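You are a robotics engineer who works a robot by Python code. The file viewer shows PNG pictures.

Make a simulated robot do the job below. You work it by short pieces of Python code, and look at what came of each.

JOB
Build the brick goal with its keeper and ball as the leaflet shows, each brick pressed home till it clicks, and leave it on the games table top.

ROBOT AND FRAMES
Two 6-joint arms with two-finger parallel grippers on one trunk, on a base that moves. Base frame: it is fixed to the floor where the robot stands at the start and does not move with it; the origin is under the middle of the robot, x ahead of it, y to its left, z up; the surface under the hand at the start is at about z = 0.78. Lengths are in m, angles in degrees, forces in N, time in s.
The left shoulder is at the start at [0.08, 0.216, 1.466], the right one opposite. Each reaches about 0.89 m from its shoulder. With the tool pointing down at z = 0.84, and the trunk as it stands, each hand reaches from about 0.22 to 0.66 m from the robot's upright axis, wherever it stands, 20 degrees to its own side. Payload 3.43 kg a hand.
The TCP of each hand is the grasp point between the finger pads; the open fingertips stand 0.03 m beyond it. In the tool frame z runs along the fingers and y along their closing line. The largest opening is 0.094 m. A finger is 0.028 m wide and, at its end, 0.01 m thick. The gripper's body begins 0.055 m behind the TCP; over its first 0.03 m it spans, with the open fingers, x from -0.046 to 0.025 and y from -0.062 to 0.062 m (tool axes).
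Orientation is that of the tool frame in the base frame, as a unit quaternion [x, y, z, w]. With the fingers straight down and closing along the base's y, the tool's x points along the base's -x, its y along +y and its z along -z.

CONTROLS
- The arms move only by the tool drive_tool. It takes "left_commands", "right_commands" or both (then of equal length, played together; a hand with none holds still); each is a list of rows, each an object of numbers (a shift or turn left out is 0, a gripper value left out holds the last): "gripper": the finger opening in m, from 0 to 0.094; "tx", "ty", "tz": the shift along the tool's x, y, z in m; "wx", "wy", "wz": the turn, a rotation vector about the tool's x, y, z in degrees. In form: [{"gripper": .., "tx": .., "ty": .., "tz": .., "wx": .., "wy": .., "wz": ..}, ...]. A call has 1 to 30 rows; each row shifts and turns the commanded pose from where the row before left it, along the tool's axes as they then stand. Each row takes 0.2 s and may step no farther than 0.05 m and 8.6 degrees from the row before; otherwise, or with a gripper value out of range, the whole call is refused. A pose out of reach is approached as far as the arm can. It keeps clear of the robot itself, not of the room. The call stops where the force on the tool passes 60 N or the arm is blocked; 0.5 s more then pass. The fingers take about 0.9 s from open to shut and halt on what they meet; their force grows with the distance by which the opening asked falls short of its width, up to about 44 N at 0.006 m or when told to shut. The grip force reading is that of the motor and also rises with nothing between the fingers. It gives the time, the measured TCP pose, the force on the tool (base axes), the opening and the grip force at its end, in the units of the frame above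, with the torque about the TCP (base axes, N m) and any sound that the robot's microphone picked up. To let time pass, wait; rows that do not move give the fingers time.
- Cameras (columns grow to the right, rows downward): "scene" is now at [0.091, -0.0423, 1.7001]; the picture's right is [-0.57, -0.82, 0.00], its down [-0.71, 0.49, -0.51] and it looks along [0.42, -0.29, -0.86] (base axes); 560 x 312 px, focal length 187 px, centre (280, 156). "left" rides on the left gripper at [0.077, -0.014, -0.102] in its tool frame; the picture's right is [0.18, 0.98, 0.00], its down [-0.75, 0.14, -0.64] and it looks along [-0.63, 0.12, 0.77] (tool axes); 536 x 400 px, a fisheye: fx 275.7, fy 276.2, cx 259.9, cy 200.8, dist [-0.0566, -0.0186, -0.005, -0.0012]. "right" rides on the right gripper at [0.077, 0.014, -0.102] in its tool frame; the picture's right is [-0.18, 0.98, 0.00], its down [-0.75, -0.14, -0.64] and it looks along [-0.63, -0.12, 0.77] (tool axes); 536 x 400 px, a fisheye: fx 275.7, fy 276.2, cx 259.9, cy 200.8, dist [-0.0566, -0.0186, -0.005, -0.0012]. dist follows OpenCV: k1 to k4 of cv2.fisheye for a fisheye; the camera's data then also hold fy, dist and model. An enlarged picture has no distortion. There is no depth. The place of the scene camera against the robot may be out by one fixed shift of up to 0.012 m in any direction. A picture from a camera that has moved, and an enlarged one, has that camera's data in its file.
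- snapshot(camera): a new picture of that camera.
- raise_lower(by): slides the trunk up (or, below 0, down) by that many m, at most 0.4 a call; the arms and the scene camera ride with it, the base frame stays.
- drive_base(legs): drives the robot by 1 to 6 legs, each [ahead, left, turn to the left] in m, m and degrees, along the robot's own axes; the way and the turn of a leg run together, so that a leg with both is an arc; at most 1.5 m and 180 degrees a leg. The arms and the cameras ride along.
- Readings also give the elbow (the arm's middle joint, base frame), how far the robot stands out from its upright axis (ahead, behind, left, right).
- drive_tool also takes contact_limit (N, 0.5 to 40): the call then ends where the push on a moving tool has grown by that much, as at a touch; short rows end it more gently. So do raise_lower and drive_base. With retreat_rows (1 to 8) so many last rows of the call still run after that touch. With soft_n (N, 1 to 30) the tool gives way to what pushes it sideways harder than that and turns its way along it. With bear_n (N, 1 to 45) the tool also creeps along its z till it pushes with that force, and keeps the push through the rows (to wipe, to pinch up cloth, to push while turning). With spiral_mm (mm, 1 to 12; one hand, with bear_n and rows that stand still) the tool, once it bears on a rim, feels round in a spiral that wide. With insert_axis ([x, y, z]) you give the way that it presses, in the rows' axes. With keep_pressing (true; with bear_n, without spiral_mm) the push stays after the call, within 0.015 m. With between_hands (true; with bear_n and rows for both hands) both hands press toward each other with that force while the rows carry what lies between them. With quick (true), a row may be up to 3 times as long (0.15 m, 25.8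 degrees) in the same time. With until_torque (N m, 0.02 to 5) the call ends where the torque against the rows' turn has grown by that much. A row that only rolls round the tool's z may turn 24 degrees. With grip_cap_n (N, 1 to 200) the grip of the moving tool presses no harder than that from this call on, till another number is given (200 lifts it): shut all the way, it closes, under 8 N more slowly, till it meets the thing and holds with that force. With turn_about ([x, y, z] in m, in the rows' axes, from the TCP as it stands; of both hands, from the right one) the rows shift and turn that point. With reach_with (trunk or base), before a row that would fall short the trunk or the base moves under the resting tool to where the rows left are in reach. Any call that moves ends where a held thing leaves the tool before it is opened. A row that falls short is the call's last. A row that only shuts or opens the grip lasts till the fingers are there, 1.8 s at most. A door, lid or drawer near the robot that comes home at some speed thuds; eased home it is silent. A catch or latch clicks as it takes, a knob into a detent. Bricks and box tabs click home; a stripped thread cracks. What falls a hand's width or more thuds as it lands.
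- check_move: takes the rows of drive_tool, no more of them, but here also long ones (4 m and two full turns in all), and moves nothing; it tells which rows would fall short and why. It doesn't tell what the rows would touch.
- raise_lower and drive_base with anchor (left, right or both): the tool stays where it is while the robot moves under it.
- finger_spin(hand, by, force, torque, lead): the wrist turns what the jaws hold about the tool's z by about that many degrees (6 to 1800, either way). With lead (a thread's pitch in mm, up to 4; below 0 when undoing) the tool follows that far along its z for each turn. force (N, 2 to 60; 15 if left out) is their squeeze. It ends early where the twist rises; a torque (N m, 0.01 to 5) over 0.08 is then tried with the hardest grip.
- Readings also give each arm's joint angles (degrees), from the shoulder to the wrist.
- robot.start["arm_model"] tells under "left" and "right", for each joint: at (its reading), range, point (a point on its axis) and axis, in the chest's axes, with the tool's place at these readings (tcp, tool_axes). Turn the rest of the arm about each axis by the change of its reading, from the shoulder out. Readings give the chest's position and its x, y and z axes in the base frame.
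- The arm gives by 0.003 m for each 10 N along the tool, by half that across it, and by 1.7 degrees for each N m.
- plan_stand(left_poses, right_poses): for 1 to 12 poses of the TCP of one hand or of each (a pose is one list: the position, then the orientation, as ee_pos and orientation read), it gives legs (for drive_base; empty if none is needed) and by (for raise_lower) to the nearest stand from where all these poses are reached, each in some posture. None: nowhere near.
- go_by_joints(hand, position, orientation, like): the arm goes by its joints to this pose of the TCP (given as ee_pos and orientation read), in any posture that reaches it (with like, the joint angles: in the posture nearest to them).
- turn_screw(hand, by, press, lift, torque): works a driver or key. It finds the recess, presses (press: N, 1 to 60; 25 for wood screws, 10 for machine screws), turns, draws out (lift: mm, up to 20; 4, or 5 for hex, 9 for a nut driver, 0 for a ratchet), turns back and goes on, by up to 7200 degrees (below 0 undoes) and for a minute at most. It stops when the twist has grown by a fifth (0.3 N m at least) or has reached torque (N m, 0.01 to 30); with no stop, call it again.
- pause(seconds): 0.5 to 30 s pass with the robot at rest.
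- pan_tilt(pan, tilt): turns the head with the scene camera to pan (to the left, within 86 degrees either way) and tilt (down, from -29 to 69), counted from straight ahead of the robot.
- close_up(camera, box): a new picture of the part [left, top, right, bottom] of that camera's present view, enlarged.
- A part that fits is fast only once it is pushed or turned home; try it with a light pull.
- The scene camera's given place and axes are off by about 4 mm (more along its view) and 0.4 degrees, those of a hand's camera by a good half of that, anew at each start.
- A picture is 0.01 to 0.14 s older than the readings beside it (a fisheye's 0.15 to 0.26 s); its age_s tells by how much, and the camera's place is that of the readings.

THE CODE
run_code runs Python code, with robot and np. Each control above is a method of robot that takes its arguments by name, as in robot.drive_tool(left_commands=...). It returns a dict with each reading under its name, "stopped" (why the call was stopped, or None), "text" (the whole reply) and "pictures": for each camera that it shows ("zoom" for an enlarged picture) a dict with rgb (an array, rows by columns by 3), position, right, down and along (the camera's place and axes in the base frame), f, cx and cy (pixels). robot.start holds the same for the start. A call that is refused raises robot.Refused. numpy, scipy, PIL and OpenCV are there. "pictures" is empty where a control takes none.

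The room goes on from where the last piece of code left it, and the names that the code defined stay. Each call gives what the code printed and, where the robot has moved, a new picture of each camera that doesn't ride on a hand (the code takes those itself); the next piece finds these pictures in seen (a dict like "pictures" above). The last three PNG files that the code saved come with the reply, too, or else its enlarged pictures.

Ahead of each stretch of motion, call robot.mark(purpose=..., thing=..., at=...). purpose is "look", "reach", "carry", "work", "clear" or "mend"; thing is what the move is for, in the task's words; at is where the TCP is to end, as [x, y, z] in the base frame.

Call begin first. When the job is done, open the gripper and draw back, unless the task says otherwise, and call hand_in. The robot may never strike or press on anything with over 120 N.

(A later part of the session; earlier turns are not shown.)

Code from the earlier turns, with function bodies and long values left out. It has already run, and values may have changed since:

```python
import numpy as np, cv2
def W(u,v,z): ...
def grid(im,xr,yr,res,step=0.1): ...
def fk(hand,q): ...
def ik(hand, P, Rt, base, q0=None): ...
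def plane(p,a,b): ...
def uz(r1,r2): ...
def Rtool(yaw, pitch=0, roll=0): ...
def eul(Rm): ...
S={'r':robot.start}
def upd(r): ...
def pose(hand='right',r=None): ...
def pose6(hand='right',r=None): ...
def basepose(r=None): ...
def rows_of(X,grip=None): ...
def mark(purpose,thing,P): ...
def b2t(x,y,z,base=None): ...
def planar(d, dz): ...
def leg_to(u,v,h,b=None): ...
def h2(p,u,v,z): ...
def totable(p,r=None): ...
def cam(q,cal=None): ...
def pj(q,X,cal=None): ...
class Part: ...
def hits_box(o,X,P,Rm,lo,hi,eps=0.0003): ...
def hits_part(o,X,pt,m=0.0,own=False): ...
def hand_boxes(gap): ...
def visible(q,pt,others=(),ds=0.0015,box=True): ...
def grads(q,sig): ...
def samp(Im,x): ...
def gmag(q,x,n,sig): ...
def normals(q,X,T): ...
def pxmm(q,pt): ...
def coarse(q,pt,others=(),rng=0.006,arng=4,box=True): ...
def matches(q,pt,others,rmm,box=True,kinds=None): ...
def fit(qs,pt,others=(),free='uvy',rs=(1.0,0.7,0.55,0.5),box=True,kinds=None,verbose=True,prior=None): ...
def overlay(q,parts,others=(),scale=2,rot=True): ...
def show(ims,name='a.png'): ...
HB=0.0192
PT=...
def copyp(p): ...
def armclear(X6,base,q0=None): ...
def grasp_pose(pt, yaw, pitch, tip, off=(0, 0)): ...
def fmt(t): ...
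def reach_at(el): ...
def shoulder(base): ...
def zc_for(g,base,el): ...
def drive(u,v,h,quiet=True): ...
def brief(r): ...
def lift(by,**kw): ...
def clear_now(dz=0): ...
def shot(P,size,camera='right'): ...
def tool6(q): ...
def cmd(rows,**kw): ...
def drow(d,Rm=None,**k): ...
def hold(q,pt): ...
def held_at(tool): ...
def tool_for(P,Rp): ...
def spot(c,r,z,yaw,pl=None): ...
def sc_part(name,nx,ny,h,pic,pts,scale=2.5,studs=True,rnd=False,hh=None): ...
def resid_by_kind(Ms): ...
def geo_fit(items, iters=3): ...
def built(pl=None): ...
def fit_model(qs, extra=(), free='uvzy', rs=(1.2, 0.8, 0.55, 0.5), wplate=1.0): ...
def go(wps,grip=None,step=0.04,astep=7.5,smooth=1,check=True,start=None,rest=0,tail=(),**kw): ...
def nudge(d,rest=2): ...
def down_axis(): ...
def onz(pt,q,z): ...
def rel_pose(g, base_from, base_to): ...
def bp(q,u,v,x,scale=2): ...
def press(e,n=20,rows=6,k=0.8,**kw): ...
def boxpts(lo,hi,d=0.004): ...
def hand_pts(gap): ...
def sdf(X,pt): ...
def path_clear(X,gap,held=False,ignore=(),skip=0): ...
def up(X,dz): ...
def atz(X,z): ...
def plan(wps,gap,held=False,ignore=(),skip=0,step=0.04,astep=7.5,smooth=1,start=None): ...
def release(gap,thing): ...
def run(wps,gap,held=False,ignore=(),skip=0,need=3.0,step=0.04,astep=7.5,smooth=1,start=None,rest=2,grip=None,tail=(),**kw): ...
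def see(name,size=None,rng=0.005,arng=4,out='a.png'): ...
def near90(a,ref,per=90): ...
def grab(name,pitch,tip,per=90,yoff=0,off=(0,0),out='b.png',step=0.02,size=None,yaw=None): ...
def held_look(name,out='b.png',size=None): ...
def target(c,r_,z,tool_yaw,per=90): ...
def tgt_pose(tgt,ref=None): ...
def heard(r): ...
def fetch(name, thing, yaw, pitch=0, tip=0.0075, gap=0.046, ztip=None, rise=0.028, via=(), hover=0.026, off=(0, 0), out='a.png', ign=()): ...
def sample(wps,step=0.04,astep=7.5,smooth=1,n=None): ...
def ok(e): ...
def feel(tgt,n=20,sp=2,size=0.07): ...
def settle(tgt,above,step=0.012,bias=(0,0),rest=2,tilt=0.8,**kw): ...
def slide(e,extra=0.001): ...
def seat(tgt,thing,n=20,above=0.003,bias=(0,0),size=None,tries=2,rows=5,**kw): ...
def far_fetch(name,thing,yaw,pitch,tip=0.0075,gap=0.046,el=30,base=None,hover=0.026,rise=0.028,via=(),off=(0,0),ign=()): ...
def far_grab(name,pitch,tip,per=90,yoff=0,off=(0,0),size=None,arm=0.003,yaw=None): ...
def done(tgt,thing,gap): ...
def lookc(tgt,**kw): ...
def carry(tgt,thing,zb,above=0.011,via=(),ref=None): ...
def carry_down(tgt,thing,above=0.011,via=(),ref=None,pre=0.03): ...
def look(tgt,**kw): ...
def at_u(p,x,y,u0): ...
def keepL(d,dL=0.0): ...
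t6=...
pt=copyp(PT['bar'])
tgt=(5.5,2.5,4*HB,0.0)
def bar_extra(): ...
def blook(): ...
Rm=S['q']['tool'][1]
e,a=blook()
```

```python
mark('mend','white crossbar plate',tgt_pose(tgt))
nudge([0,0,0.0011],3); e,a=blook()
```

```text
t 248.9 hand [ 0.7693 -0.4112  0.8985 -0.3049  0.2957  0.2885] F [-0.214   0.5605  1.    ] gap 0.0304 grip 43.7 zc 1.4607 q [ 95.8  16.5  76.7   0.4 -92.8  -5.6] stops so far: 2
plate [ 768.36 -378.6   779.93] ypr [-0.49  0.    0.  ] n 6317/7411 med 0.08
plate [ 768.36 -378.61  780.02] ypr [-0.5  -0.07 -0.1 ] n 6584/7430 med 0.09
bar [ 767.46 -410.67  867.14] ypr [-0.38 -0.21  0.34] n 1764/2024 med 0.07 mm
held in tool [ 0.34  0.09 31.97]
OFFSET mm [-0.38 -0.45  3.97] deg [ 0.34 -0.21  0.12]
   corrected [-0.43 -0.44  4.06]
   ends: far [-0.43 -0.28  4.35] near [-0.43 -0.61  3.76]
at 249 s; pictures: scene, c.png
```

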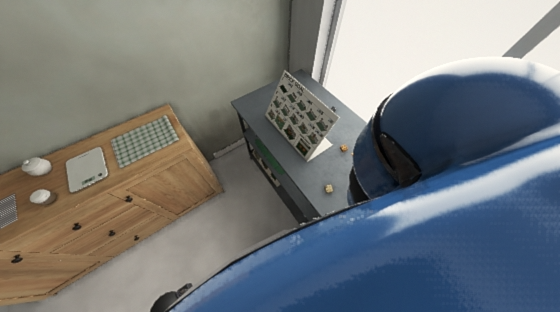

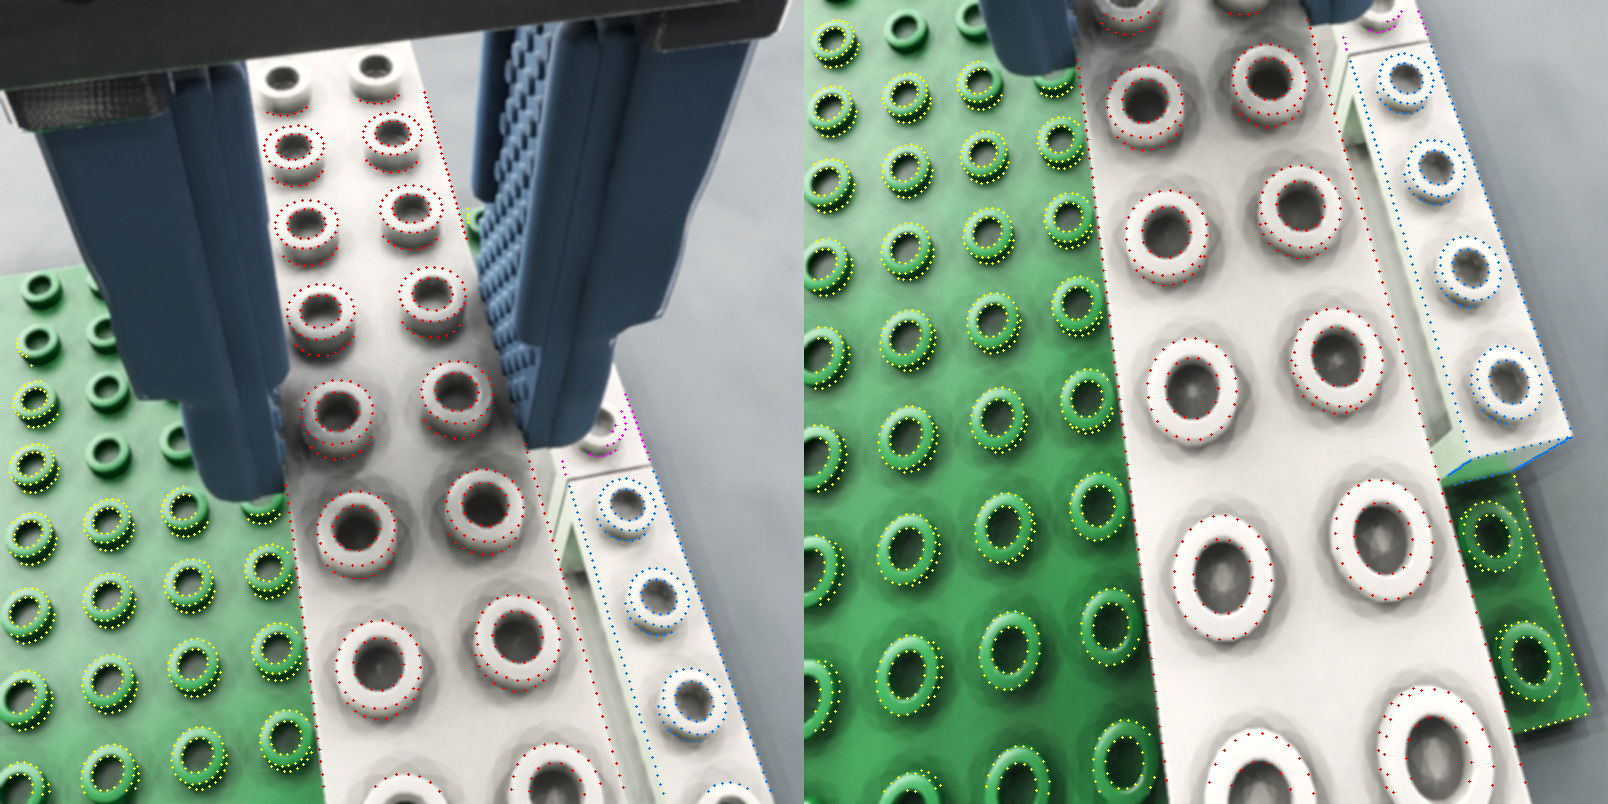

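```python
Rm=S['q']['tool'][1]
cmd([drow([0,0,0.0013],Rm),drow([0.0002,0.0002,0],Rm)]+[dict(tx=0.0)]*3); e,a=blook()
```

```text
t 250.0 hand [ 0.7681 -0.4112  0.8995 -0.3044  0.2042  0.1548] F [ 0.2718 -0.4314 -0.2   ] gap 0.0304 grip 43.8 zc 1.4600 q [ 95.8  16.6  76.8   0.3 -93.3  -5.7] stops so far: 2
plate [ 768.27 -378.67  780.72] ypr [-0.37  0.    0.  ] n 6577/7574 med 0.12
plate [ 768.19 -378.7   780.57] ypr [-0.37  0.45 -0.02] n 6709/7621 med 0.09
bar [ 769.32 -411.08  868.76] ypr [-0.3  -0.43  0.35] n 1764/2026 med 0.07 mm
held in tool [ 0.34  0.08 31.99]
OFFSET mm [-0.39 -0.46  4.37] deg [ 0.35 -0.43  0.07]
   corrected [-0.44 -0.46  4.46]
   ends: far [-0.44 -0.36  5.06] near [-0.44 -0.55  3.85]
at 250 s; pictures: scene, c.png
```

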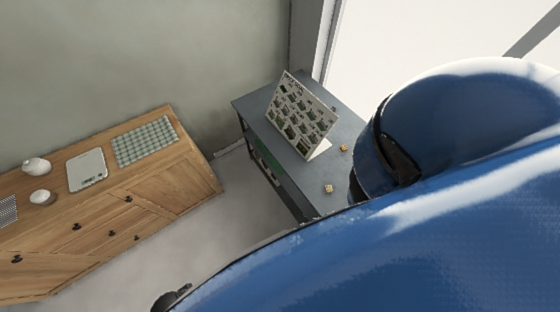

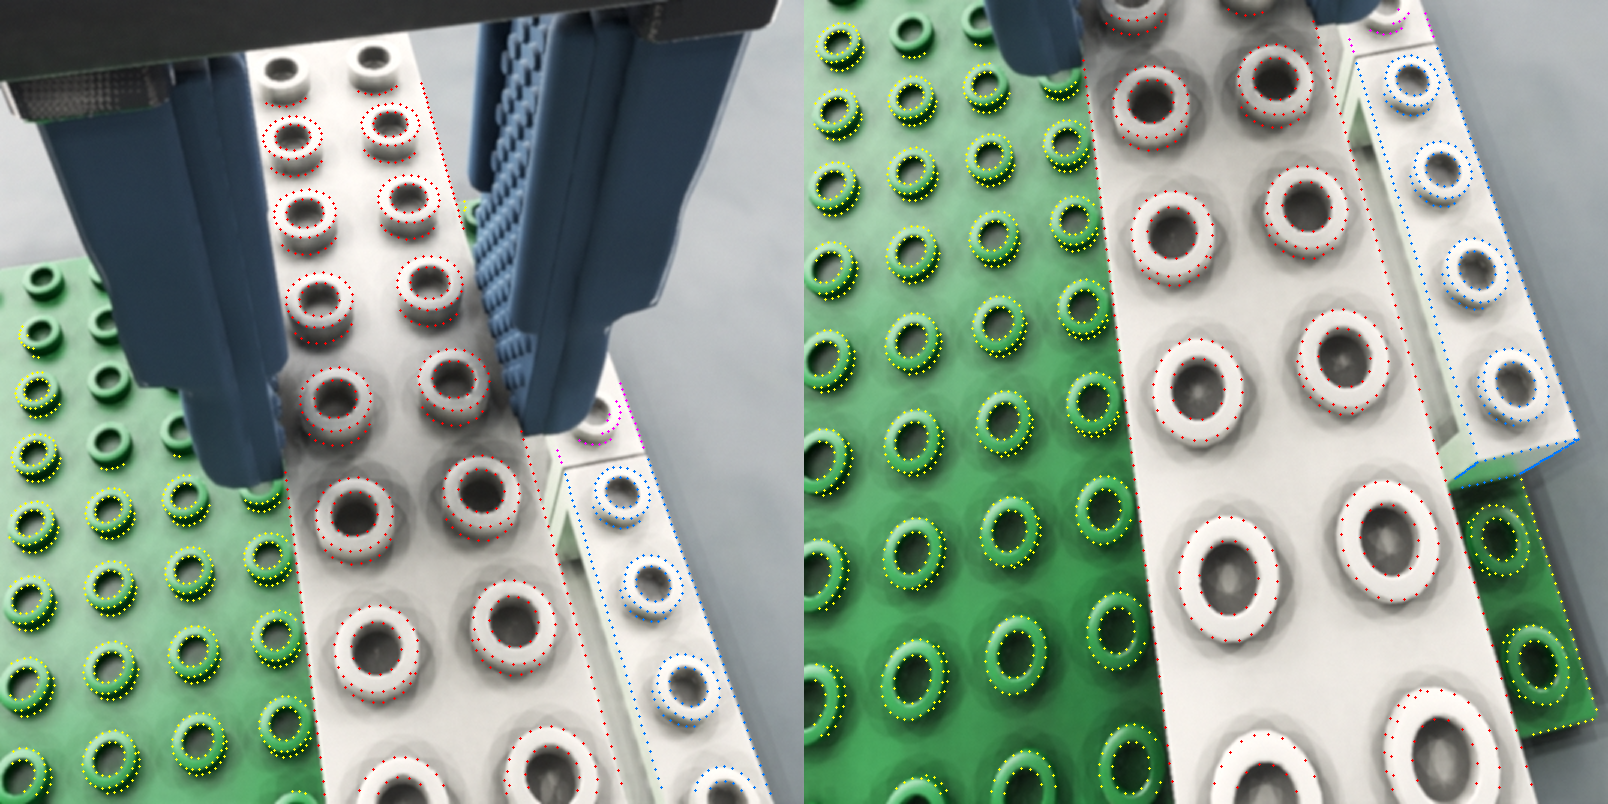

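```python
mark('work','white crossbar plate',tgt_pose(tgt))
r=press([0,0,0],n=30,rows=8); print(heard(r)); e,a=blook()
```

```text
t 252.0 hand [ 0.7683 -0.4119  0.8947 -0.3061  0.6336  0.3518] F [-4.0222 -0.6796 30.2   ] gap 0.0304 grip 43.8 zc 1.4609 q [ 95.7  17.2  74.6   0.3 -91.4  -5.6] heard: click stops so far: 2
click
plate [ 768.69 -379.18  779.91] ypr [-0.56  0.    0.  ] n 6582/7767 med 0.09
plate [ 768.7  -379.18  779.95] ypr [-0.56 -0.1  -0.04] n 6833/7762 med 0.09
bar [ 767.83 -411.34  863.2 ] ypr [-0.44  0.06  0.39] n 1746/2014 med 0.07 mm
held in tool [ 0.37  0.09 31.91]
OFFSET mm [-0.19 -0.3   0.17] deg [0.39 0.06 0.11]
   corrected [-0.24 -0.29  0.25]
   ends: far [-0.24 -0.13  0.17] near [-0.24 -0.45  0.33]
at 252 s; pictures: scene, c.png
```

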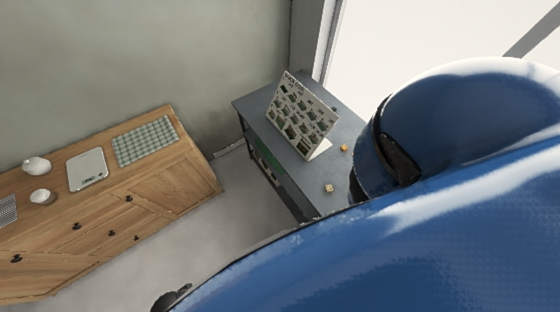

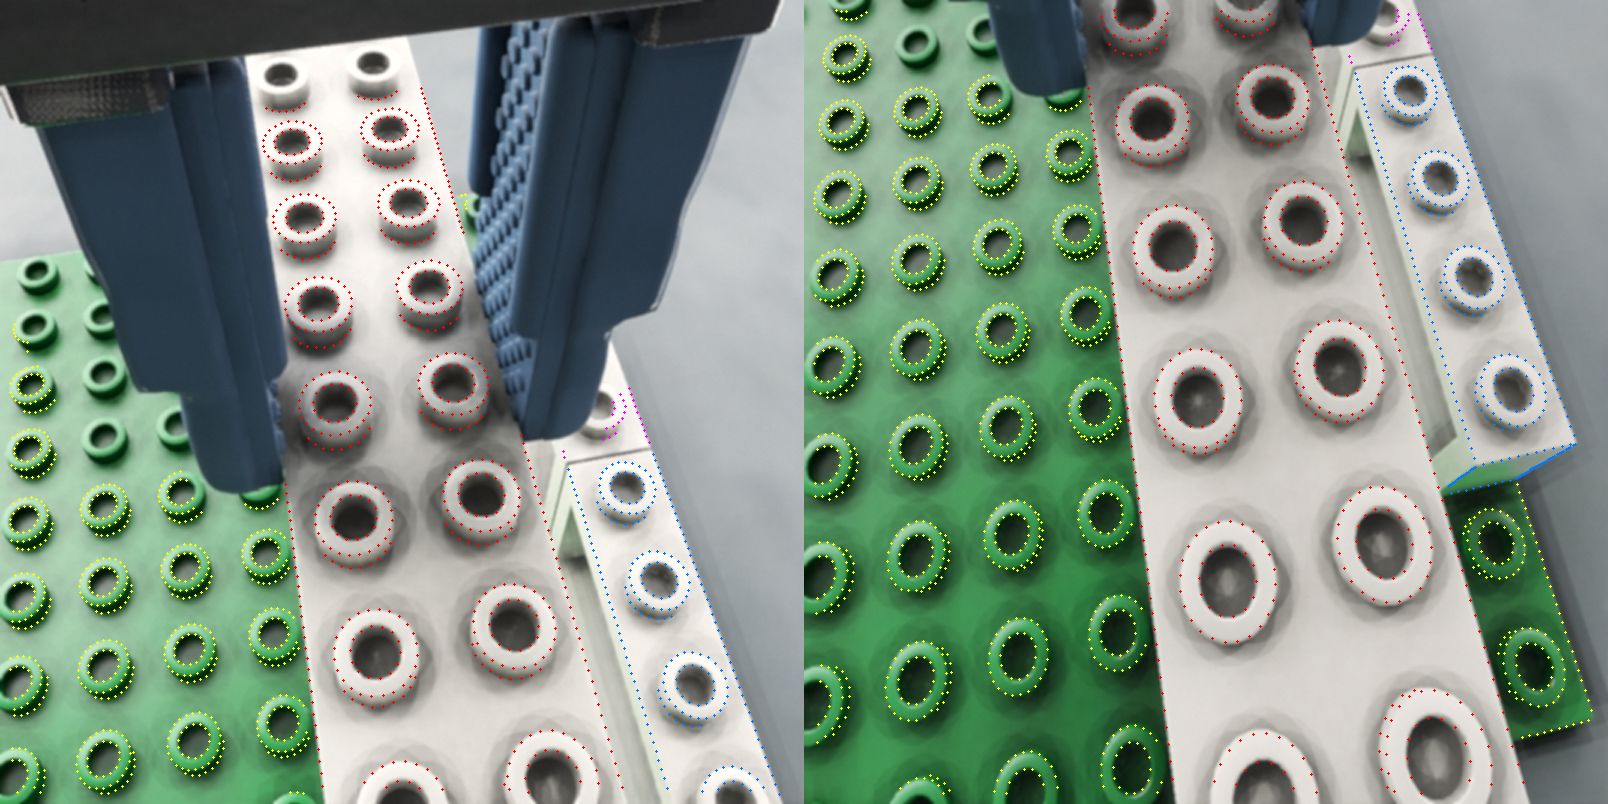

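```python
Rm=S['q']['tool'][1]; w=Rm.T@np.array([-0.25,0,0])
r=cmd([dict(wx=float(w[0]),wy=float(w[1]),wz=float(w[2]))]+[dict(tx=0.0)]*4,bear_n=42,insert_axis=down_axis(),turn_about=[float(x) for x in S['H'][0]]); print(repr(heard(r))); e,a=blook()
```

```text
t 253.2 hand [ 0.7683 -0.4123  0.8935 -0.3082  1.0841  0.4361] F [-4.3807  2.5018 41.8   ] gap 0.0304 grip 44.2 zc 1.4602 q [ 95.8  17.2  74.2   0.5 -90.7  -5.7] stops so far: 2
''
plate [ 768.85 -379.42  779.11] ypr [-0.56  0.    0.  ] n 6455/7620 med 0.09
plate [ 768.86 -379.43  779.22] ypr [-0.57 -0.11 -0.13] n 6707/7609 med 0.09
bar [ 767.99 -411.24  862.43] ypr [-0.46  0.05  0.36] n 1784/2039 med 0.07 mm
held in tool [ 0.46  0.1  31.02]
OFFSET mm [-0.16 -0.3   0.1 ] deg [0.36 0.05 0.11]
   corrected [-0.21 -0.29  0.19]
   ends: far [-0.21 -0.14  0.12] near [-0.21 -0.44  0.25]
at 253 s; pictures: scene, c.png
```

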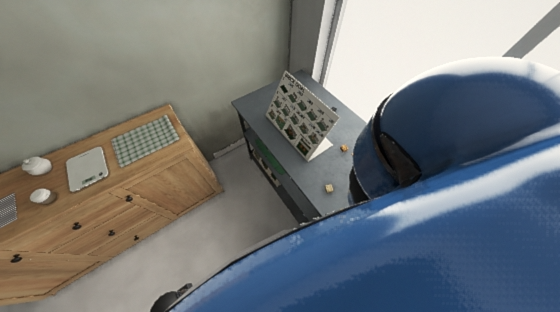

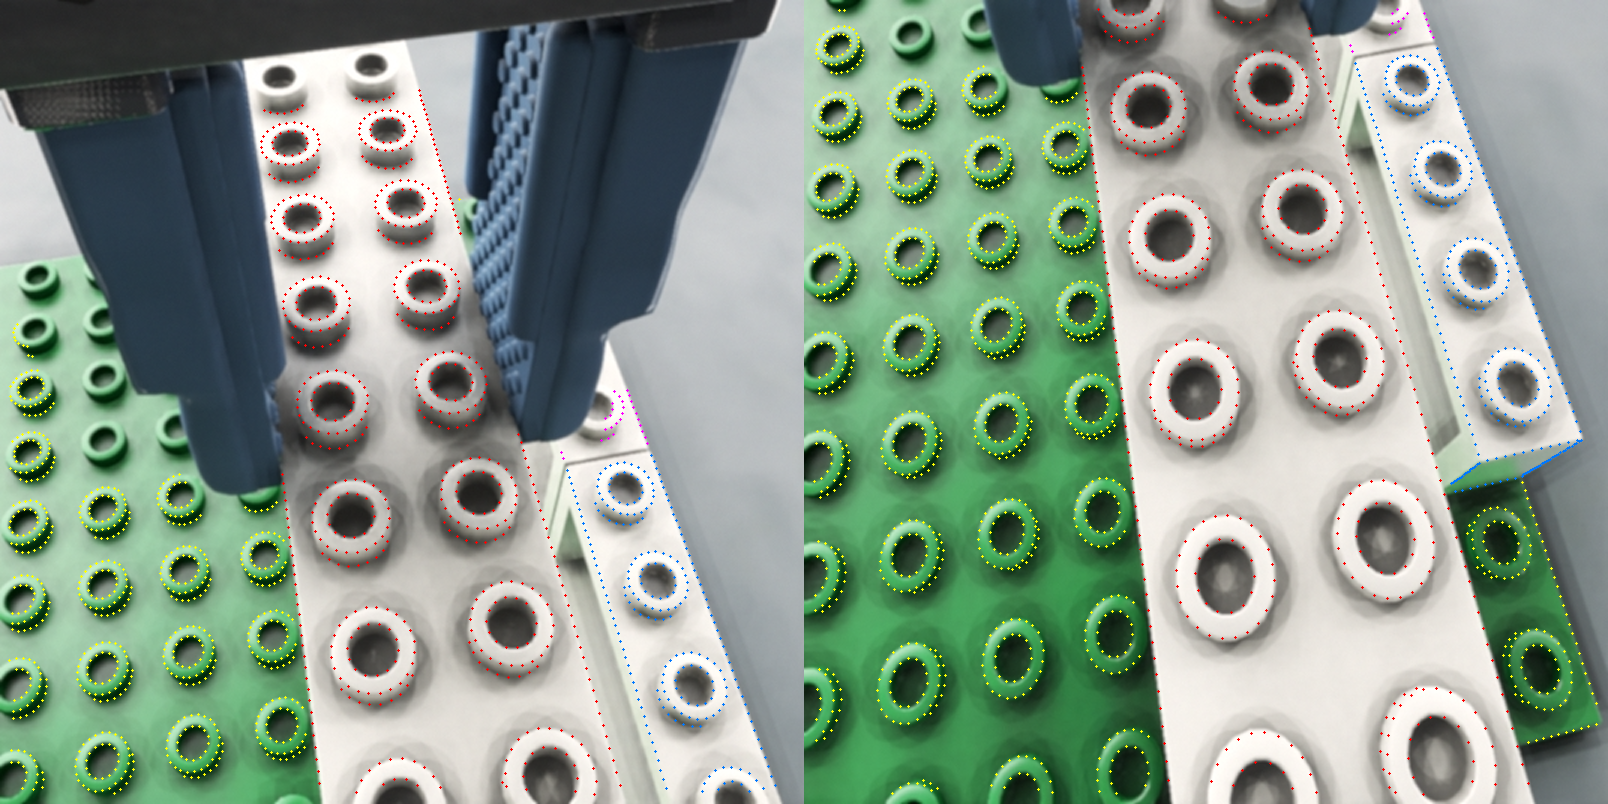

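```python
done(tgt,'white crossbar plate',0.044); S['rb']=0.0004; S['back']=0.04
base=[0.099,0.01,89.5]; g=grasp_pose(PT['blk3'],13.2,10,0.007); zc=zc_for(g,base,19); print(zc,fmt(armclear(g,base+[zc])))
mark('reach','black brick',g)
pre=rel_pose(g,base+[zc],basepose()); print(pre)
run([up(pose6(),0.024),[0.845,-0.335,0.916,7,5,0],pre],0.044,skip=0.004,need=2,grip=lambda i,n:0.047 if i>=3 else None,rest=0)
drive(*base)
print(clear_now(),clear_now(g[2]-pose6()[2]))
pt=see('blk3',rng=0.006); t6=tool6(S['q']); g=grasp_pose(pt,pt.ypr()[0],10,0.007); print(t6,g,g-t6)
```

```text
t 254.2 hand [ 0.7684 -0.4123  0.8935 -0.3082  1.0841  0.4361] F [ 1.2417 -0.1681  2.3   ] gap 0.0304 grip 44.1 zc 1.4599 q [ 95.8  16.3  76.2   0.5 -91.5  -5.7] stops so far: 2
1.3929094277848884 q [ 82.  48.  19.   1. -57.  -7.] err 0.0000 {'fore': 0.051, 'upper': 0.156, 'wrist': 0.195, 'hand': 0.134}
[ 0.9134 -0.2831  0.8853 13.5296 10.      0.    ]
  rows 9 clear [(5.0, 'bar'), (20.3, 'w3'), (39.1, 'w2'), (39.7, 'winB')]
Traceback (most recent call last):
  File "code91", line 6, in <module>
    run([up(pose6(),0.024),[0.845,-0.335,0.916,7,5,0],pre],0.044,skip=0.004,need=2,grip=lambda i,n:0.047 if i>=3 else None,rest=0)
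    ~~~^^^^^^^^^^^^^^^^^^^^^^^^^^^^^^^^^^^^^^^^^^^^^^^^^^^^^^^^^^^^^^^^^^^^^^^^^^^^^^^^^^^^^^^^^^^^^^^^^^^^^^^^^^^^^^^^^^^^^^^^^^^
  File "code51", line 45, in run
    if 'every row is in reach' not in t: raise RuntimeError(t)
                                         ^^^^^^^^^^^^^^^^^^^^^
RuntimeError: right hand would fall short: row 10 (row 10: the arm is stretched; short by 0.007 m and 1.0 degrees; the last pose is in reach with the trunk moved by -0.15 m; with reach_with the robot looks for a place from which the rows are in reach)
at 254 s; pictures: scene
```

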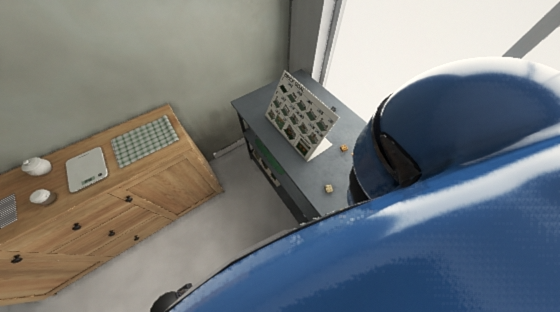

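```python
pre=up(pre,0.012)
run([up(pose6(),0.024),[0.845,-0.335,0.918,7,5,0],pre],0.044,skip=0.004,need=2,grip=lambda i,n:0.047 if i>=3 else None,rest=0)
drive(*base)
print(clear_now(),clear_now(g[2]-pose6()[2]))
pt=see('blk3',rng=0.006); t6=tool6(S['q']); g=grasp_pose(pt,pt.ypr()[0],10,0.007); print(t6,g,g-t6)
```

```text
rows 9 clear [(5.0, 'bar'), (21.6, 'w3'), (39.7, 'winB'), (40.0, 'winA')]
  t 257.3 hand [ 0.9128 -0.282   0.8949 13.6633  9.0864 -0.1152] F [ 1.0328 -0.462  -0.3   ] gap 0.0466 grip 0.0 zc 1.4602 q [ 82.2  45.5  26.    1.  -62.4  -6.5] stops so far: 2
drive: stopped None base [ 0.1015  0.0108 89.006   1.4596] hand [ 0.9195  0.1612  0.8943 12.8481  8.9778 -0.0585]
(np.float64(0.1098500926565267), array([ 0.0006,  0.0007, -0.0003])) (np.float64(0.037844377610387565), array([ 0.0006,  0.0007, -0.0003]))
blk3 [923.89 164.24 776.62] ypr [12.82  0.    0.  ] n 342/405 med 0.12 mm
[ 0.9206  0.1622  0.8933 12.8964  9.1824  0.0347] [ 0.9196  0.1633  0.8156 12.8183 10.      0.    ] [-0.0009  0.001  -0.0777 -0.0781  0.8176 -0.0347]
at 261 s; pictures: scene, a.png
```

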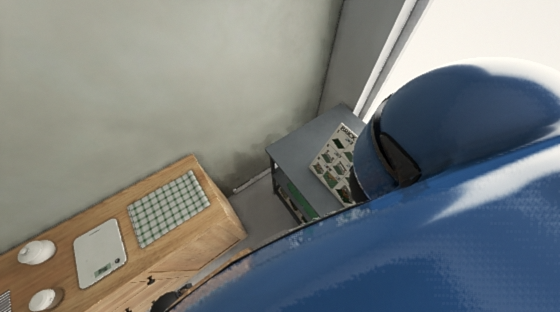

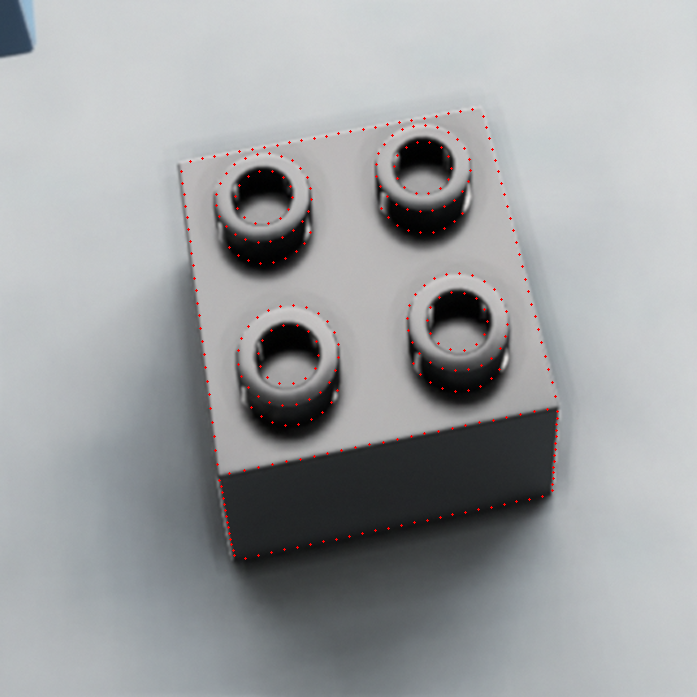

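```python
onz(pt,S['q'],0.7797); print(pt)
g=grasp_pose(pt,pt.ypr()[0],t6[4],0.007); d=(g-t6)[:3]
el=S['r']['right_joint angles'][3]; dz=keepL(d,reach_at(16)-reach_at(el)); print(d,dz)
go([t6+[d[0],d[1],dz,0,0,0]],start=t6,step=0.012,rest=2)
pt=see('blk3',rng=0.003); onz(pt,S['q'],0.7797); t6=tool6(S['q']); g=grasp_pose(pt,pt.ypr()[0],t6[4],0.007); d=(g-t6)[:3]; print(g-t6,clear_now(d[2]))
if clear_now(d[2])[0]>0.049 and np.hypot(*d[:2])<0.004:
    lift(d[2]); print(clear_now())
    r=cmd([dict(gripper=0.0),dict(tx=0.0)])
    held_look('blk3')
```

```text
blk3 [922.31 164.06 779.7 ] ypr [12.82  0.    0.  ]
[-0.0021  0.001  -0.0747] -0.011560505895999496
  t 262.6 hand [ 0.9154  0.1646  0.8823 12.9715  8.9694 -0.0682] F [-0.5741  0.1019  0.4   ] gap 0.0466 grip 0.0 zc 1.4611 q [ 82.1  47.3  20.1   1.  -58.3  -6.4] stops so far: 2
blk3 [922.31 164.36 778.  ] ypr [12.97  0.    0.  ] n 319/400 med 0.12 mm
[ 0.0022 -0.0001 -0.064   0.0226  0.      0.0943] (np.float64(0.05289972644137035), array([0.0012, 0.0006, 0.0019]))
  t 263.9 hand [ 0.9165  0.1623  0.8177 12.9806  8.9773 -0.1835] F [-0.0136  0.3159 -0.6   ] gap 0.0466 grip 0.0 zc 1.3965 q [ 82.2  47.5  19.6   1.1 -58.1  -6.5] stops so far: 2
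(np.float64(0.05293227318255409), array([-0.    ,  0.0005,  0.0014]))
  t 265.0 hand [ 0.9172  0.1639  0.8181 12.9806  8.9773 -0.1835] F [-0.1206  0.5962  0.7   ] gap 0.0303 grip 43.6 zc 1.3964 q [ 82.2  48.   18.6   1.1 -57.5  -6.5] stops so far: 2
blk3 [922.2  165.7  778.97] ypr [12.96  0.    0.  ] n 236/304 med 0.10 mm
held in tool [ 0.52 -0.04 39.76]
  tool [ 0.9166  0.1645  0.8183 13.027   9.07   -0.0322]
at 265 s; pictures: scene, a.png, b.png
```

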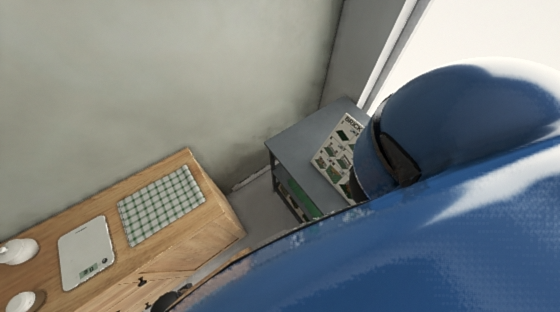

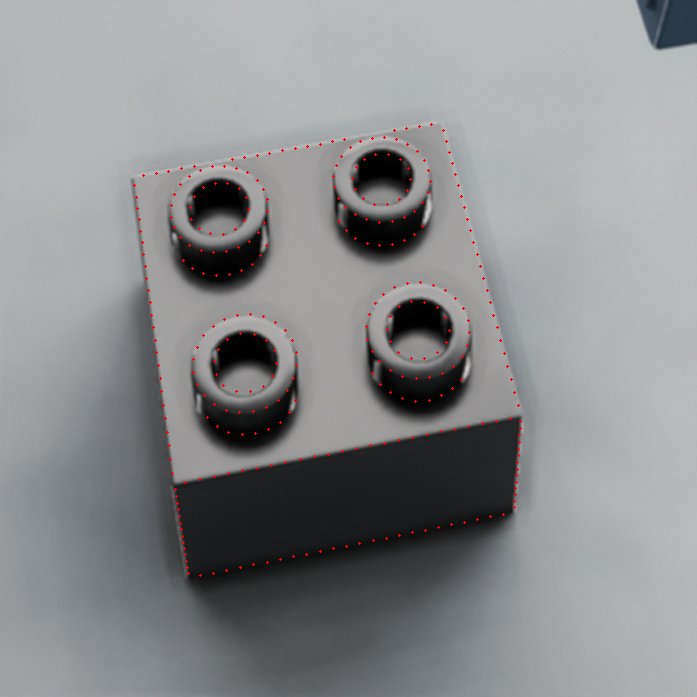

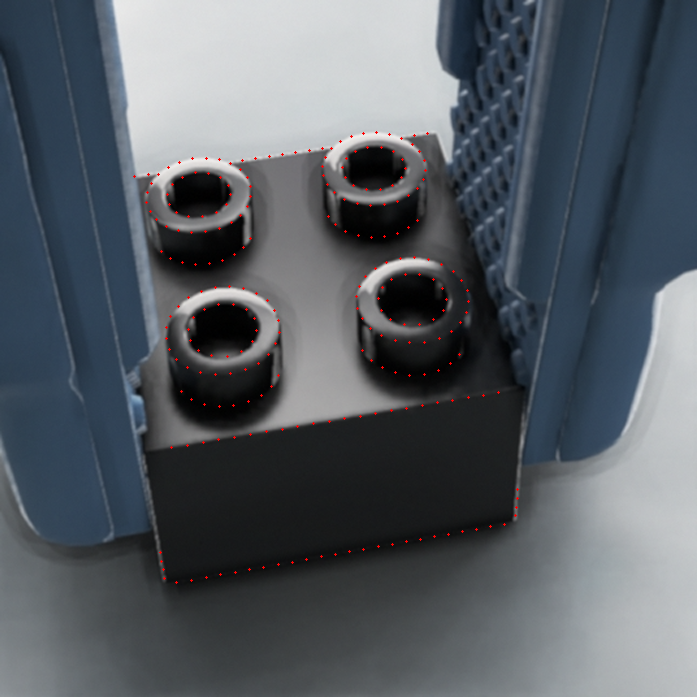

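```python
print(pose6(),basepose(),S['held'],S['H'][0])
for dz in (0,0.03,0.05): print(dz,clear_now(dz))
tgt=target(5.5,5.5,0,-90); X=tgt_pose(tgt); print(tgt,X)
b=basepose()
for v in (-0.40,-0.43,-0.46,-0.5):
  for zc in (1.396+0.03,1.396+0.05):
    base=[0.095,v,89.5,zc]
    print(v,zc,rel_pose(up(pose6(),zc-b[3]),[b[0],b[1],b[2],zc],base),fmt(armclear(X,base)), fmt(armclear(up(X,0.06),base)))
```

```text
[ 0.9172  0.1639  0.8181 12.9806  8.9773 -0.1835] [ 0.1018  0.012  89.0113  1.3964] blk3 [922.2  165.7  778.97] ypr [12.96  0.    0.  ] [ 0.0005 -0.      0.0398]
0 (np.float64(0.05489928710807836), array([ 0.0003, -0.0009,  0.0011]))
0.03 (np.float64(0.08241962750914528), array([ 0.0003, -0.0009,  0.0011]))
0.05 (np.float64(0.10078778512825078), array([ 0.0003, -0.0009,  0.0011]))
(5.5, 5.5, 0, -90.0) [  0.7687  -0.3572   0.8249 -90.5052   9.07    -0.0322]
-0.4 1.426 [ 0.909  -0.2412  0.8477 13.4692  8.9773 -0.1835] q [ 90.  18.  67.  -9. -85.  91.] err 0.0000 {'fore': 0.288, 'upper': 0.367, 'wrist': 0.299, 'hand': 0.233} q [ 90.  16.  80.  -9. -96.  89.] err 0.0000 {'fore': 0.29, 'upper': 0.37, 'wrist': 0.302, 'hand': 0.22}
-0.4 1.446 [ 0.909  -0.2412  0.8677 13.4692  8.9773 -0.1835] q [ 90.  19.  62.  -9. -81.  92.] err 0.0000 {'fore': 0.288, 'upper': 0.371, 'wrist': 0.299, 'hand': 0.233} q [ 90.  17.  76.  -9. -93.  90.] err 0.0000 {'fore': 0.291, 'upper': 0.376, 'wrist': 0.302, 'hand': 0.22}
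-0.43 1.426 [ 0.909  -0.2712  0.8477 13.4692  8.9773 -0.1835] q [ 86.  18.  67.  -9. -86.  95.] err 0.0000 {'fore': 0.293, 'upper': 0.383, 'wrist': 0.299, 'hand': 0.233} q [ 86.  17.  80.  -9. -97.  93.] err 0.0000 {'fore': 0.295, 'upper': 0.386, 'wrist': 0.302, 'hand': 0.22}
-0.43 1.446 [ 0.909  -0.2712  0.8677 13.4692  8.9773 -0.1835] q [ 86.  19.  62.  -9. -82.  95.] err 0.0000 {'fore': 0.293, 'upper': 0.387, 'wrist': 0.299, 'hand': 0.233} q [ 86.  17.  76.  -9. -93.  93.] err 0.0000 {'fore': 0.295, 'upper': 0.392, 'wrist': 0.302, 'hand': 0.22}
-0.46 1.426 [ 0.909  -0.3012  0.8477 13.4692  8.9773 -0.1835] q [ 82.  18.  66.  -9. -86.  98.] err 0.0000 {'fore': 0.296, 'upper': 0.399, 'wrist': 0.299, 'hand': 0.233} q [ 82.  17.  79.  -9. -97.  97.] err 0.0000 {'fore': 0.298, 'upper': 0.402, 'wrist': 0.302, 'hand': 0.22}
-0.46 1.446 [ 0.909  -0.3012  0.8677 13.4692  8.9773 -0.1835] q [ 82.  19.  61.  -9. -82.  99.] err 0.0000 {'fore': 0.296, 'upper': 0.402, 'wrist': 0.299, 'hand': 0.233} q [ 82.  17.  75.  -9. -94.  97.] err 0.0000 {'fore': 0.299, 'upper': 0.407, 'wrist': 0.302, 'hand': 0.22}
-0.5 1.426 [ 0.909  -0.3412  0.8477 13.4692  8.9773 -0.1835] q [ 78.  20.  65.  -9. -86. 103.] err 0.0000 {'fore': 0.299, 'upper': 0.419, 'wrist': 0.299, 'hand': 0.233} q [ 78.  18.  77.  -9. -97. 101.] err 0.0000 {'fore': 0.301, 'upper': 0.423, 'wrist': 0.302, 'hand': 0.22}
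-0.5 1.446 [ 0.909  -0.3412  0.8677 13.4692  8.9773 -0.1835] q [ 78.  21.  59.  -9. -82. 104.] err 0.0000 {'fore': 0.299, 'upper': 0.421, 'wrist': 0.299, 'hand': 0.233} q [ 78.  18.  73.  -9. -94. 102.] err 0.0000 {'fore': 0.301, 'upper': 0.428, 'wrist': 0.302, 'hand': 0.22}
at 265 s; pictures: none, as the robot has not moved
```

```python
tgt=target(5.5,5.5,0,-90); mark('carry','black brick (keeper legs)',tgt_pose(tgt))
lift(0.045); drive(0.095,-0.45,89.5)
p=pose6(); X=tgt_pose(tgt); print(p,X)
print(plan([up(X,0.04),up(X,0.011)],S['r']['right_finger_gap'],held=True,step=0.035))
```

```text
t 266.2 hand [ 0.9157  0.1645  0.8621 12.981   8.8633 -0.1914] F [-0.4009  0.4892 -0.3   ] gap 0.0303 grip 44.1 zc 1.4416 q [ 82.1  47.2  20.1   1.  -58.3  -6.4] stops so far: 2
drive: stopped None base [ 0.093  -0.4507 88.9986  1.442 ] hand [ 0.9081 -0.2974  0.8631 12.8481  8.9778 -0.0585]
[ 0.9081 -0.2974  0.8631 12.8481  8.9778 -0.0585] [  0.7687  -0.3572   0.8249 -90.5052   9.07    -0.0322]
  rows 18 clear [(6.9, 'plate'), (17.2, 'table'), (21.4, 'ball'), (23.9, 'bar')]
6.9
at 269 s; pictures: scene
```

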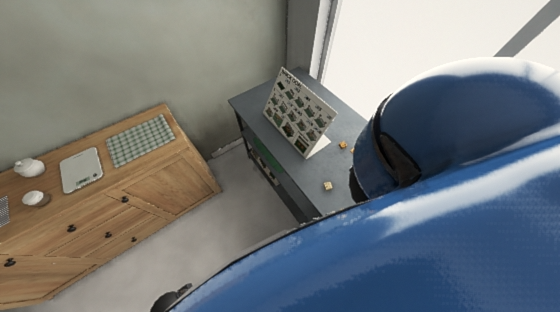

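```python
e,a=carry_down(tgt,'black brick (keeper legs)',pre=0.029)
```

```text
rows 18 clear [(6.9, 'plate'), (17.2, 'table'), (21.4, 'ball'), (23.9, 'bar')]
  t 273.5 hand [  0.7681  -0.3573   0.8357 -90.5042   8.8406  -0.0621] F [-0.4807  0.1376 -0.2   ] gap 0.0303 grip 43.9 zc 1.4412 q [ 83.4  18.2  65.8  -8.8 -85.1  96.9] stops so far: 2
plate [ 770.13 -378.21  778.76] ypr [-0.54  0.    0.  ] n 3440/3886 med 0.12
plate [ 770.16 -378.27  778.83] ypr [-0.49 -0.21 -0.18] n 3512/3889 med 0.10
blk3 [ 768.11 -361.54  795.78] ypr [-90.5    0.45  -0.22] n 271/304 med 0.10 mm
held in tool [ 0.74  0.05 39.49]
OFFSET mm [-1.66  0.27 10.85] deg [ 0.46  0.22 -0.01]
   corrected [-1.63  0.51 11.17]
at 274 s; pictures: scene, a.png
```

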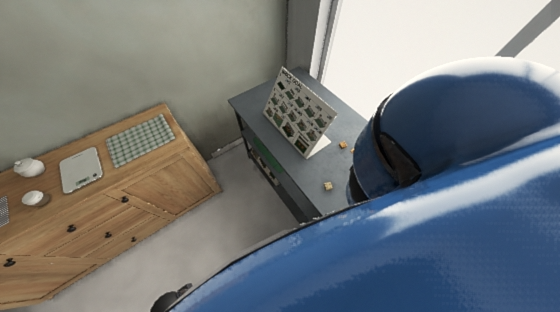

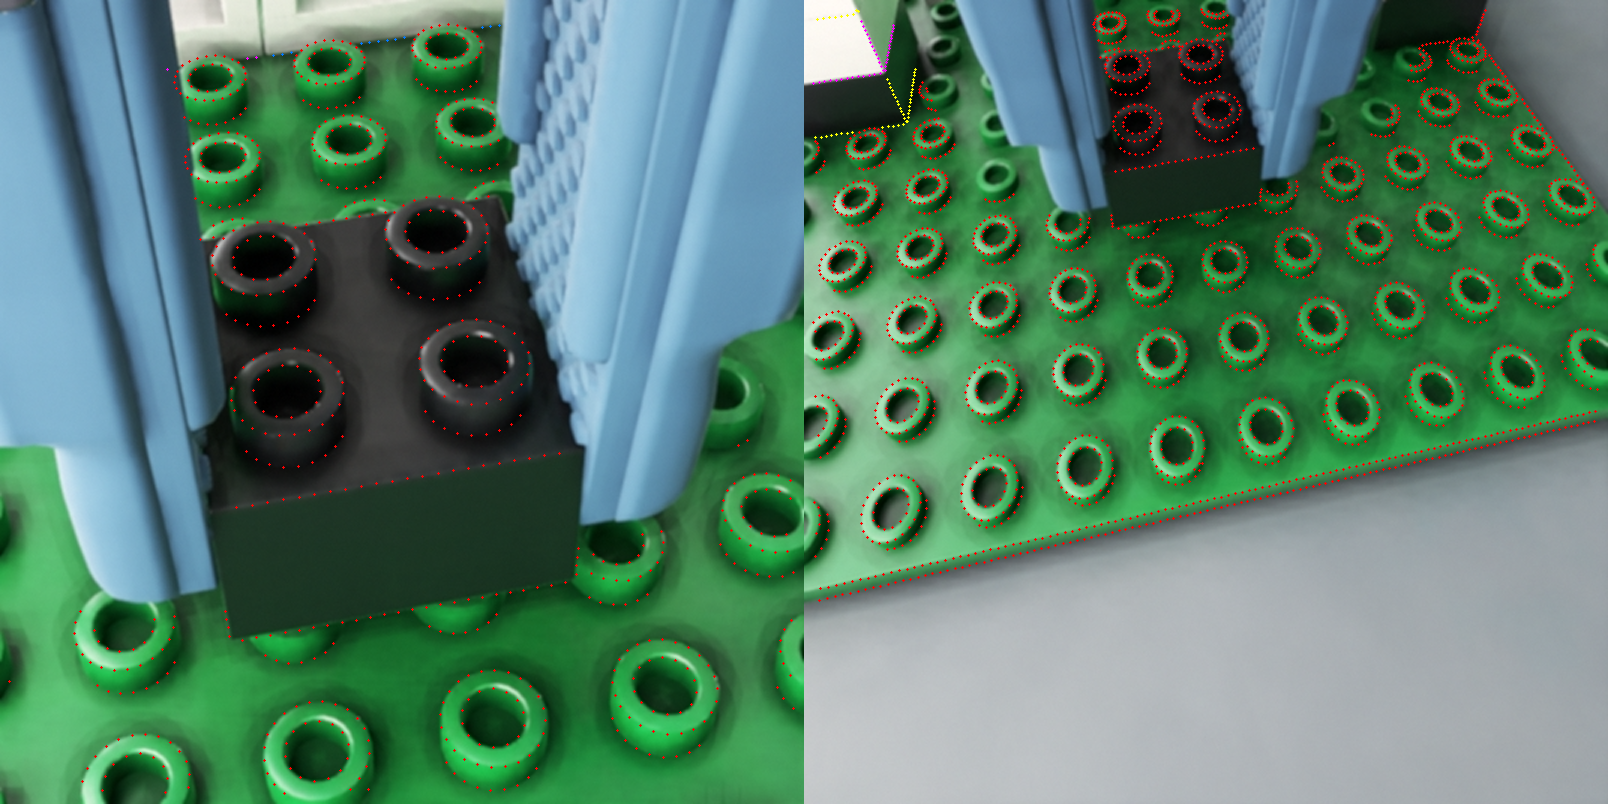

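```python
e,a=seat(tgt,'black brick (keeper legs)'); print(ok(e))
```

```text
t 274.8 hand [  0.7708  -0.3577   0.829  -90.499    8.935   -0.1273] F [0.4704 1.5712 2.1   ] gap 0.0303 grip 44.2 zc 1.4412 q [ 83.4  19.1  63.2  -8.9 -83.4  97.2] stops so far: 2
plate [ 769.84 -378.43  780.47] ypr [-0.43  0.    0.  ] n 3378/3812 med 0.13
plate [ 769.84 -378.53  780.59] ypr [-0.42 -0.1  -0.31] n 3413/3808 med 0.11
blk3 [ 770.33 -361.11  790.52] ypr [-90.33   0.39  -0.16] n 269/306 med 0.09 mm
held in tool [ 0.92  0.07 39.24]
OFFSET mm [0.6  0.66 4.09] deg [0.39 0.16 0.09]
   corrected [0.63 0.91 4.4 ]
  t 276.1 hand [  0.7671  -0.3581   0.8283 -90.4317   8.7834  -0.1627] F [0.3906 1.2196 1.    ] gap 0.0303 grip 43.7 zc 1.4412 q [ 83.5  18.6  63.8  -8.8 -83.4  97.1] stops so far: 2
plate [ 767.51 -377.89  779.9 ] ypr [-0.3  0.  -0. ] n 3603/4062 med 0.12
plate [ 767.51 -377.96  779.95] ypr [-0.29 -0.04 -0.19] n 3647/4053 med 0.12
blk3 [ 767.34 -361.47  789.4 ] ypr [-90.31   0.37  -0.12] n 264/308 med 0.09 mm
held in tool [ 1.04  0.08 39.16]
OFFSET mm [-0.14  0.02  3.37] deg [ 0.37  0.11 -0.02]
   corrected [-0.11  0.27  3.68]
  t 277.5 hand [  0.768   -0.3576   0.8254 -90.4615   9.0412   0.2194] F [-4.2583 -0.3416 18.4   ] gap 0.0303 grip 43.7 zc 1.4410 q [ 83.3  19.4  61.6  -9.1 -82.1  97.5] heard: click stops so far: 2
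plate [ 767.52 -378.57  779.05] ypr [-0.4  0.  -0. ] n 3605/4046 med 0.13
plate [ 767.51 -378.66  779.11] ypr [-0.4  -0.03 -0.25] n 3646/4037 med 0.11
blk3 [ 767.42 -362.32  784.74] ypr [-90.5    0.16   0.01] n 275/306 med 0.10 mm
held in tool [ 0.81  0.02 39.5 ]
OFFSET mm [-0.14 -0.25 -0.4 ] deg [ 0.16 -0.01 -0.1 ]
   corrected [-0.11  0.01 -0.09]
True
at 278 s; pictures: scene, c.png
```

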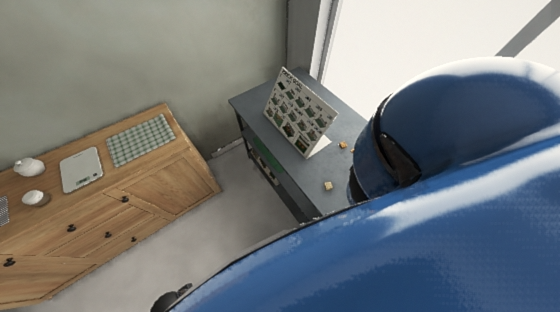

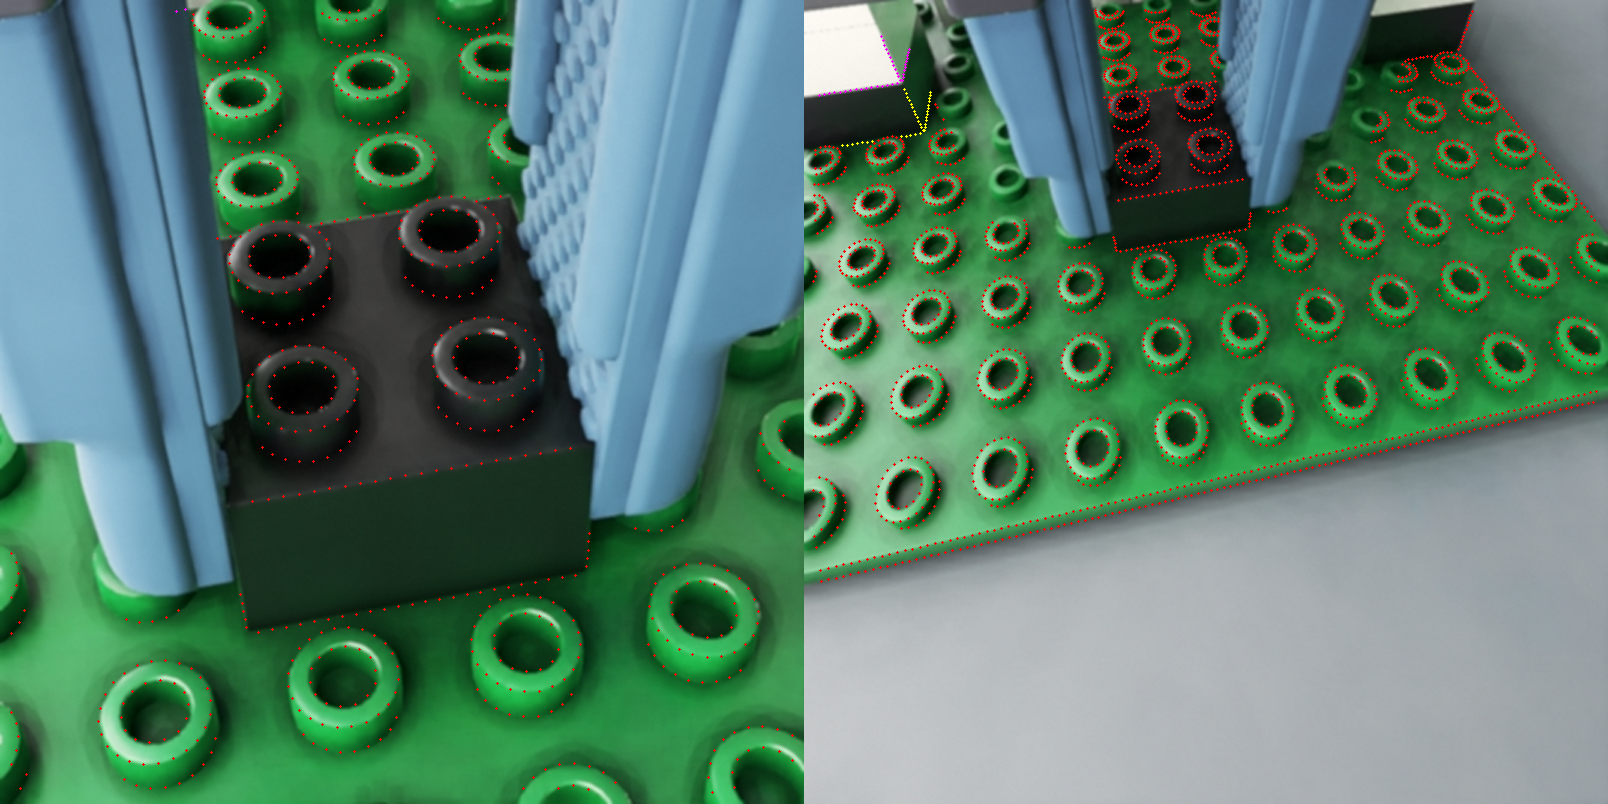

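```python
b=basepose()
for yaw in (-103.55,-13.55):
  for pitch in (0,6):
    g=grasp_pose(PT['yel'],yaw,pitch,0.0075); print(yaw,pitch,g,fmt(armclear(g,b)),fmt(armclear(up(g,0.03),b)))
for yaw in (-176.02,3.98):
    g=grasp_pose(PT['pl6'],yaw+90,0,0.0015); print('pl6',g,fmt(armclear(g,b)))
X=np.r_[spot(5.5,5.5,2*HB,0)[0]+[0,0,0.0315],0,0,0]; print(X,fmt(armclear(X,b)))
X[3]=-180; print(X,fmt(armclear(X,b)))
print(robot.start['arm_model']['right'])
```

```text
-103.55 0 [   0.7653   -0.0875    0.8165 -103.55      0.        0.    ] q [ 57.  44.  17.  -0. -61. 135.] err 0.0000 {'fore': 0.082, 'upper': 0.289, 'wrist': 0.092, 'hand': 0.065} q [ 57.  36.  39.  -0. -75. 135.] err 0.0000 {'fore': 0.083, 'upper': 0.302, 'wrist': 0.089, 'hand': 0.05}
-103.55 6 [   0.7659   -0.085     0.8178 -103.55      6.        0.    ] q [ 56.  47.  12.  -5. -63. 139.] err 0.0118 {'fore': 0.067, 'upper': 0.287, 'wrist': 0.086, 'hand': 0.069} q [ 56.  43.  26.  -4. -73. 138.] err 0.0000 {'fore': 0.07, 'upper': 0.288, 'wrist': 0.083, 'hand': 0.054}
-13.55 0 [  0.7653  -0.0875   0.8165 -13.55     0.       0.    ] q [ 57.  44.  17.  -0. -61.  45.] err 0.0000 {'fore': 0.082, 'upper': 0.289, 'wrist': 0.092, 'hand': 0.037} q [ 57.  36.  39.  -0. -75.  45.] err 0.0000 {'fore': 0.083, 'upper': 0.302, 'wrist': 0.089, 'hand': 0.023}
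-13.55 6 [  0.7628  -0.0869   0.8178 -13.55     6.       0.    ] q [ 55.  35.  35.  -5. -66.  49.] err 0.0000 {'fore': 0.068, 'upper': 0.303, 'wrist': 0.071, 'hand': 0.03} q [ 55.  31.  48.  -5. -75.  48.] err 0.0000 {'fore': 0.066, 'upper': 0.314, 'wrist': 0.067, 'hand': 0.015}
pl6 [  0.7954  -0.1854   0.8105 -86.02     0.       0.    ] q [ 68.  36.  32.  -0. -68. 107.] err 0.0000 {'fore': 0.176, 'upper': 0.32, 'wrist': 0.184, 'hand': 0.139}
pl6 [ 0.7954 -0.1854  0.8105 93.98    0.      0.    ] q [ 68.  36.  32.  -0. -68. -73.] err 0.0000 {'fore': 0.176, 'upper': 0.32, 'wrist': 0.184, 'hand': 0.137}
[ 0.7676 -0.3621  0.855   0.      0.      0.    ] q [ 88.  18.  71.  -0. -88.   1.] err 0.0000 {'fore': 0.328, 'upper': 0.41, 'wrist': 0.335, 'hand': 0.263}
[   0.7676   -0.3621    0.855  -180.        0.        0.    ] q [  85.   18.   70.   -2.  -88. -172.] err 0.0223 {'fore': 0.309, 'upper': 0.405, 'wrist': 0.335, 'hand': 0.26}
{'at': [32.0, -13.81, 0.0, 126.88, 0.06, -113.0, -31.86], 'range': [[-107.0, 107.0], [-66.0, 124.0], [0.0, 0.0], [2.0, 147.0], [-164.0, 164.0], [-115.0, 115.0], [-172.0, 172.0]], 'point': [[0.0797, -0.2155, 0.1021], [0.0798, -0.2155, 0.0002], [0.0578, -0.2018, -0.1054], [0.0369, -0.1888, -0.3606], [0.1285, -0.246, -0.3548], [0.297, -0.3513, -0.2701], [0.2971, -0.3513, -0.3401]], 'axis': [[0.0002, -0.0001, -1.0], [-0.5299, -0.8481, 0.0], [0.0, 0.0, 0.0], [-0.5299, -0.8481, 0.0], [0.7801, -0.4875, 0.3921], [-0.5296, -0.8483, -0.001], [0.0018, 0.0, -1.0]], 'slides': [False, False, False, False, False, False, False], 'tcp': [0.2974, -0.3513, -0.4751], 'tool_axes': [[-1.0, 0.0021, -0.0018], [0.0021, 1.0, 0.0], [0.0018, 0.0, -1.0]]}
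at 278 s; pictures: none, as the robot has not moved
```

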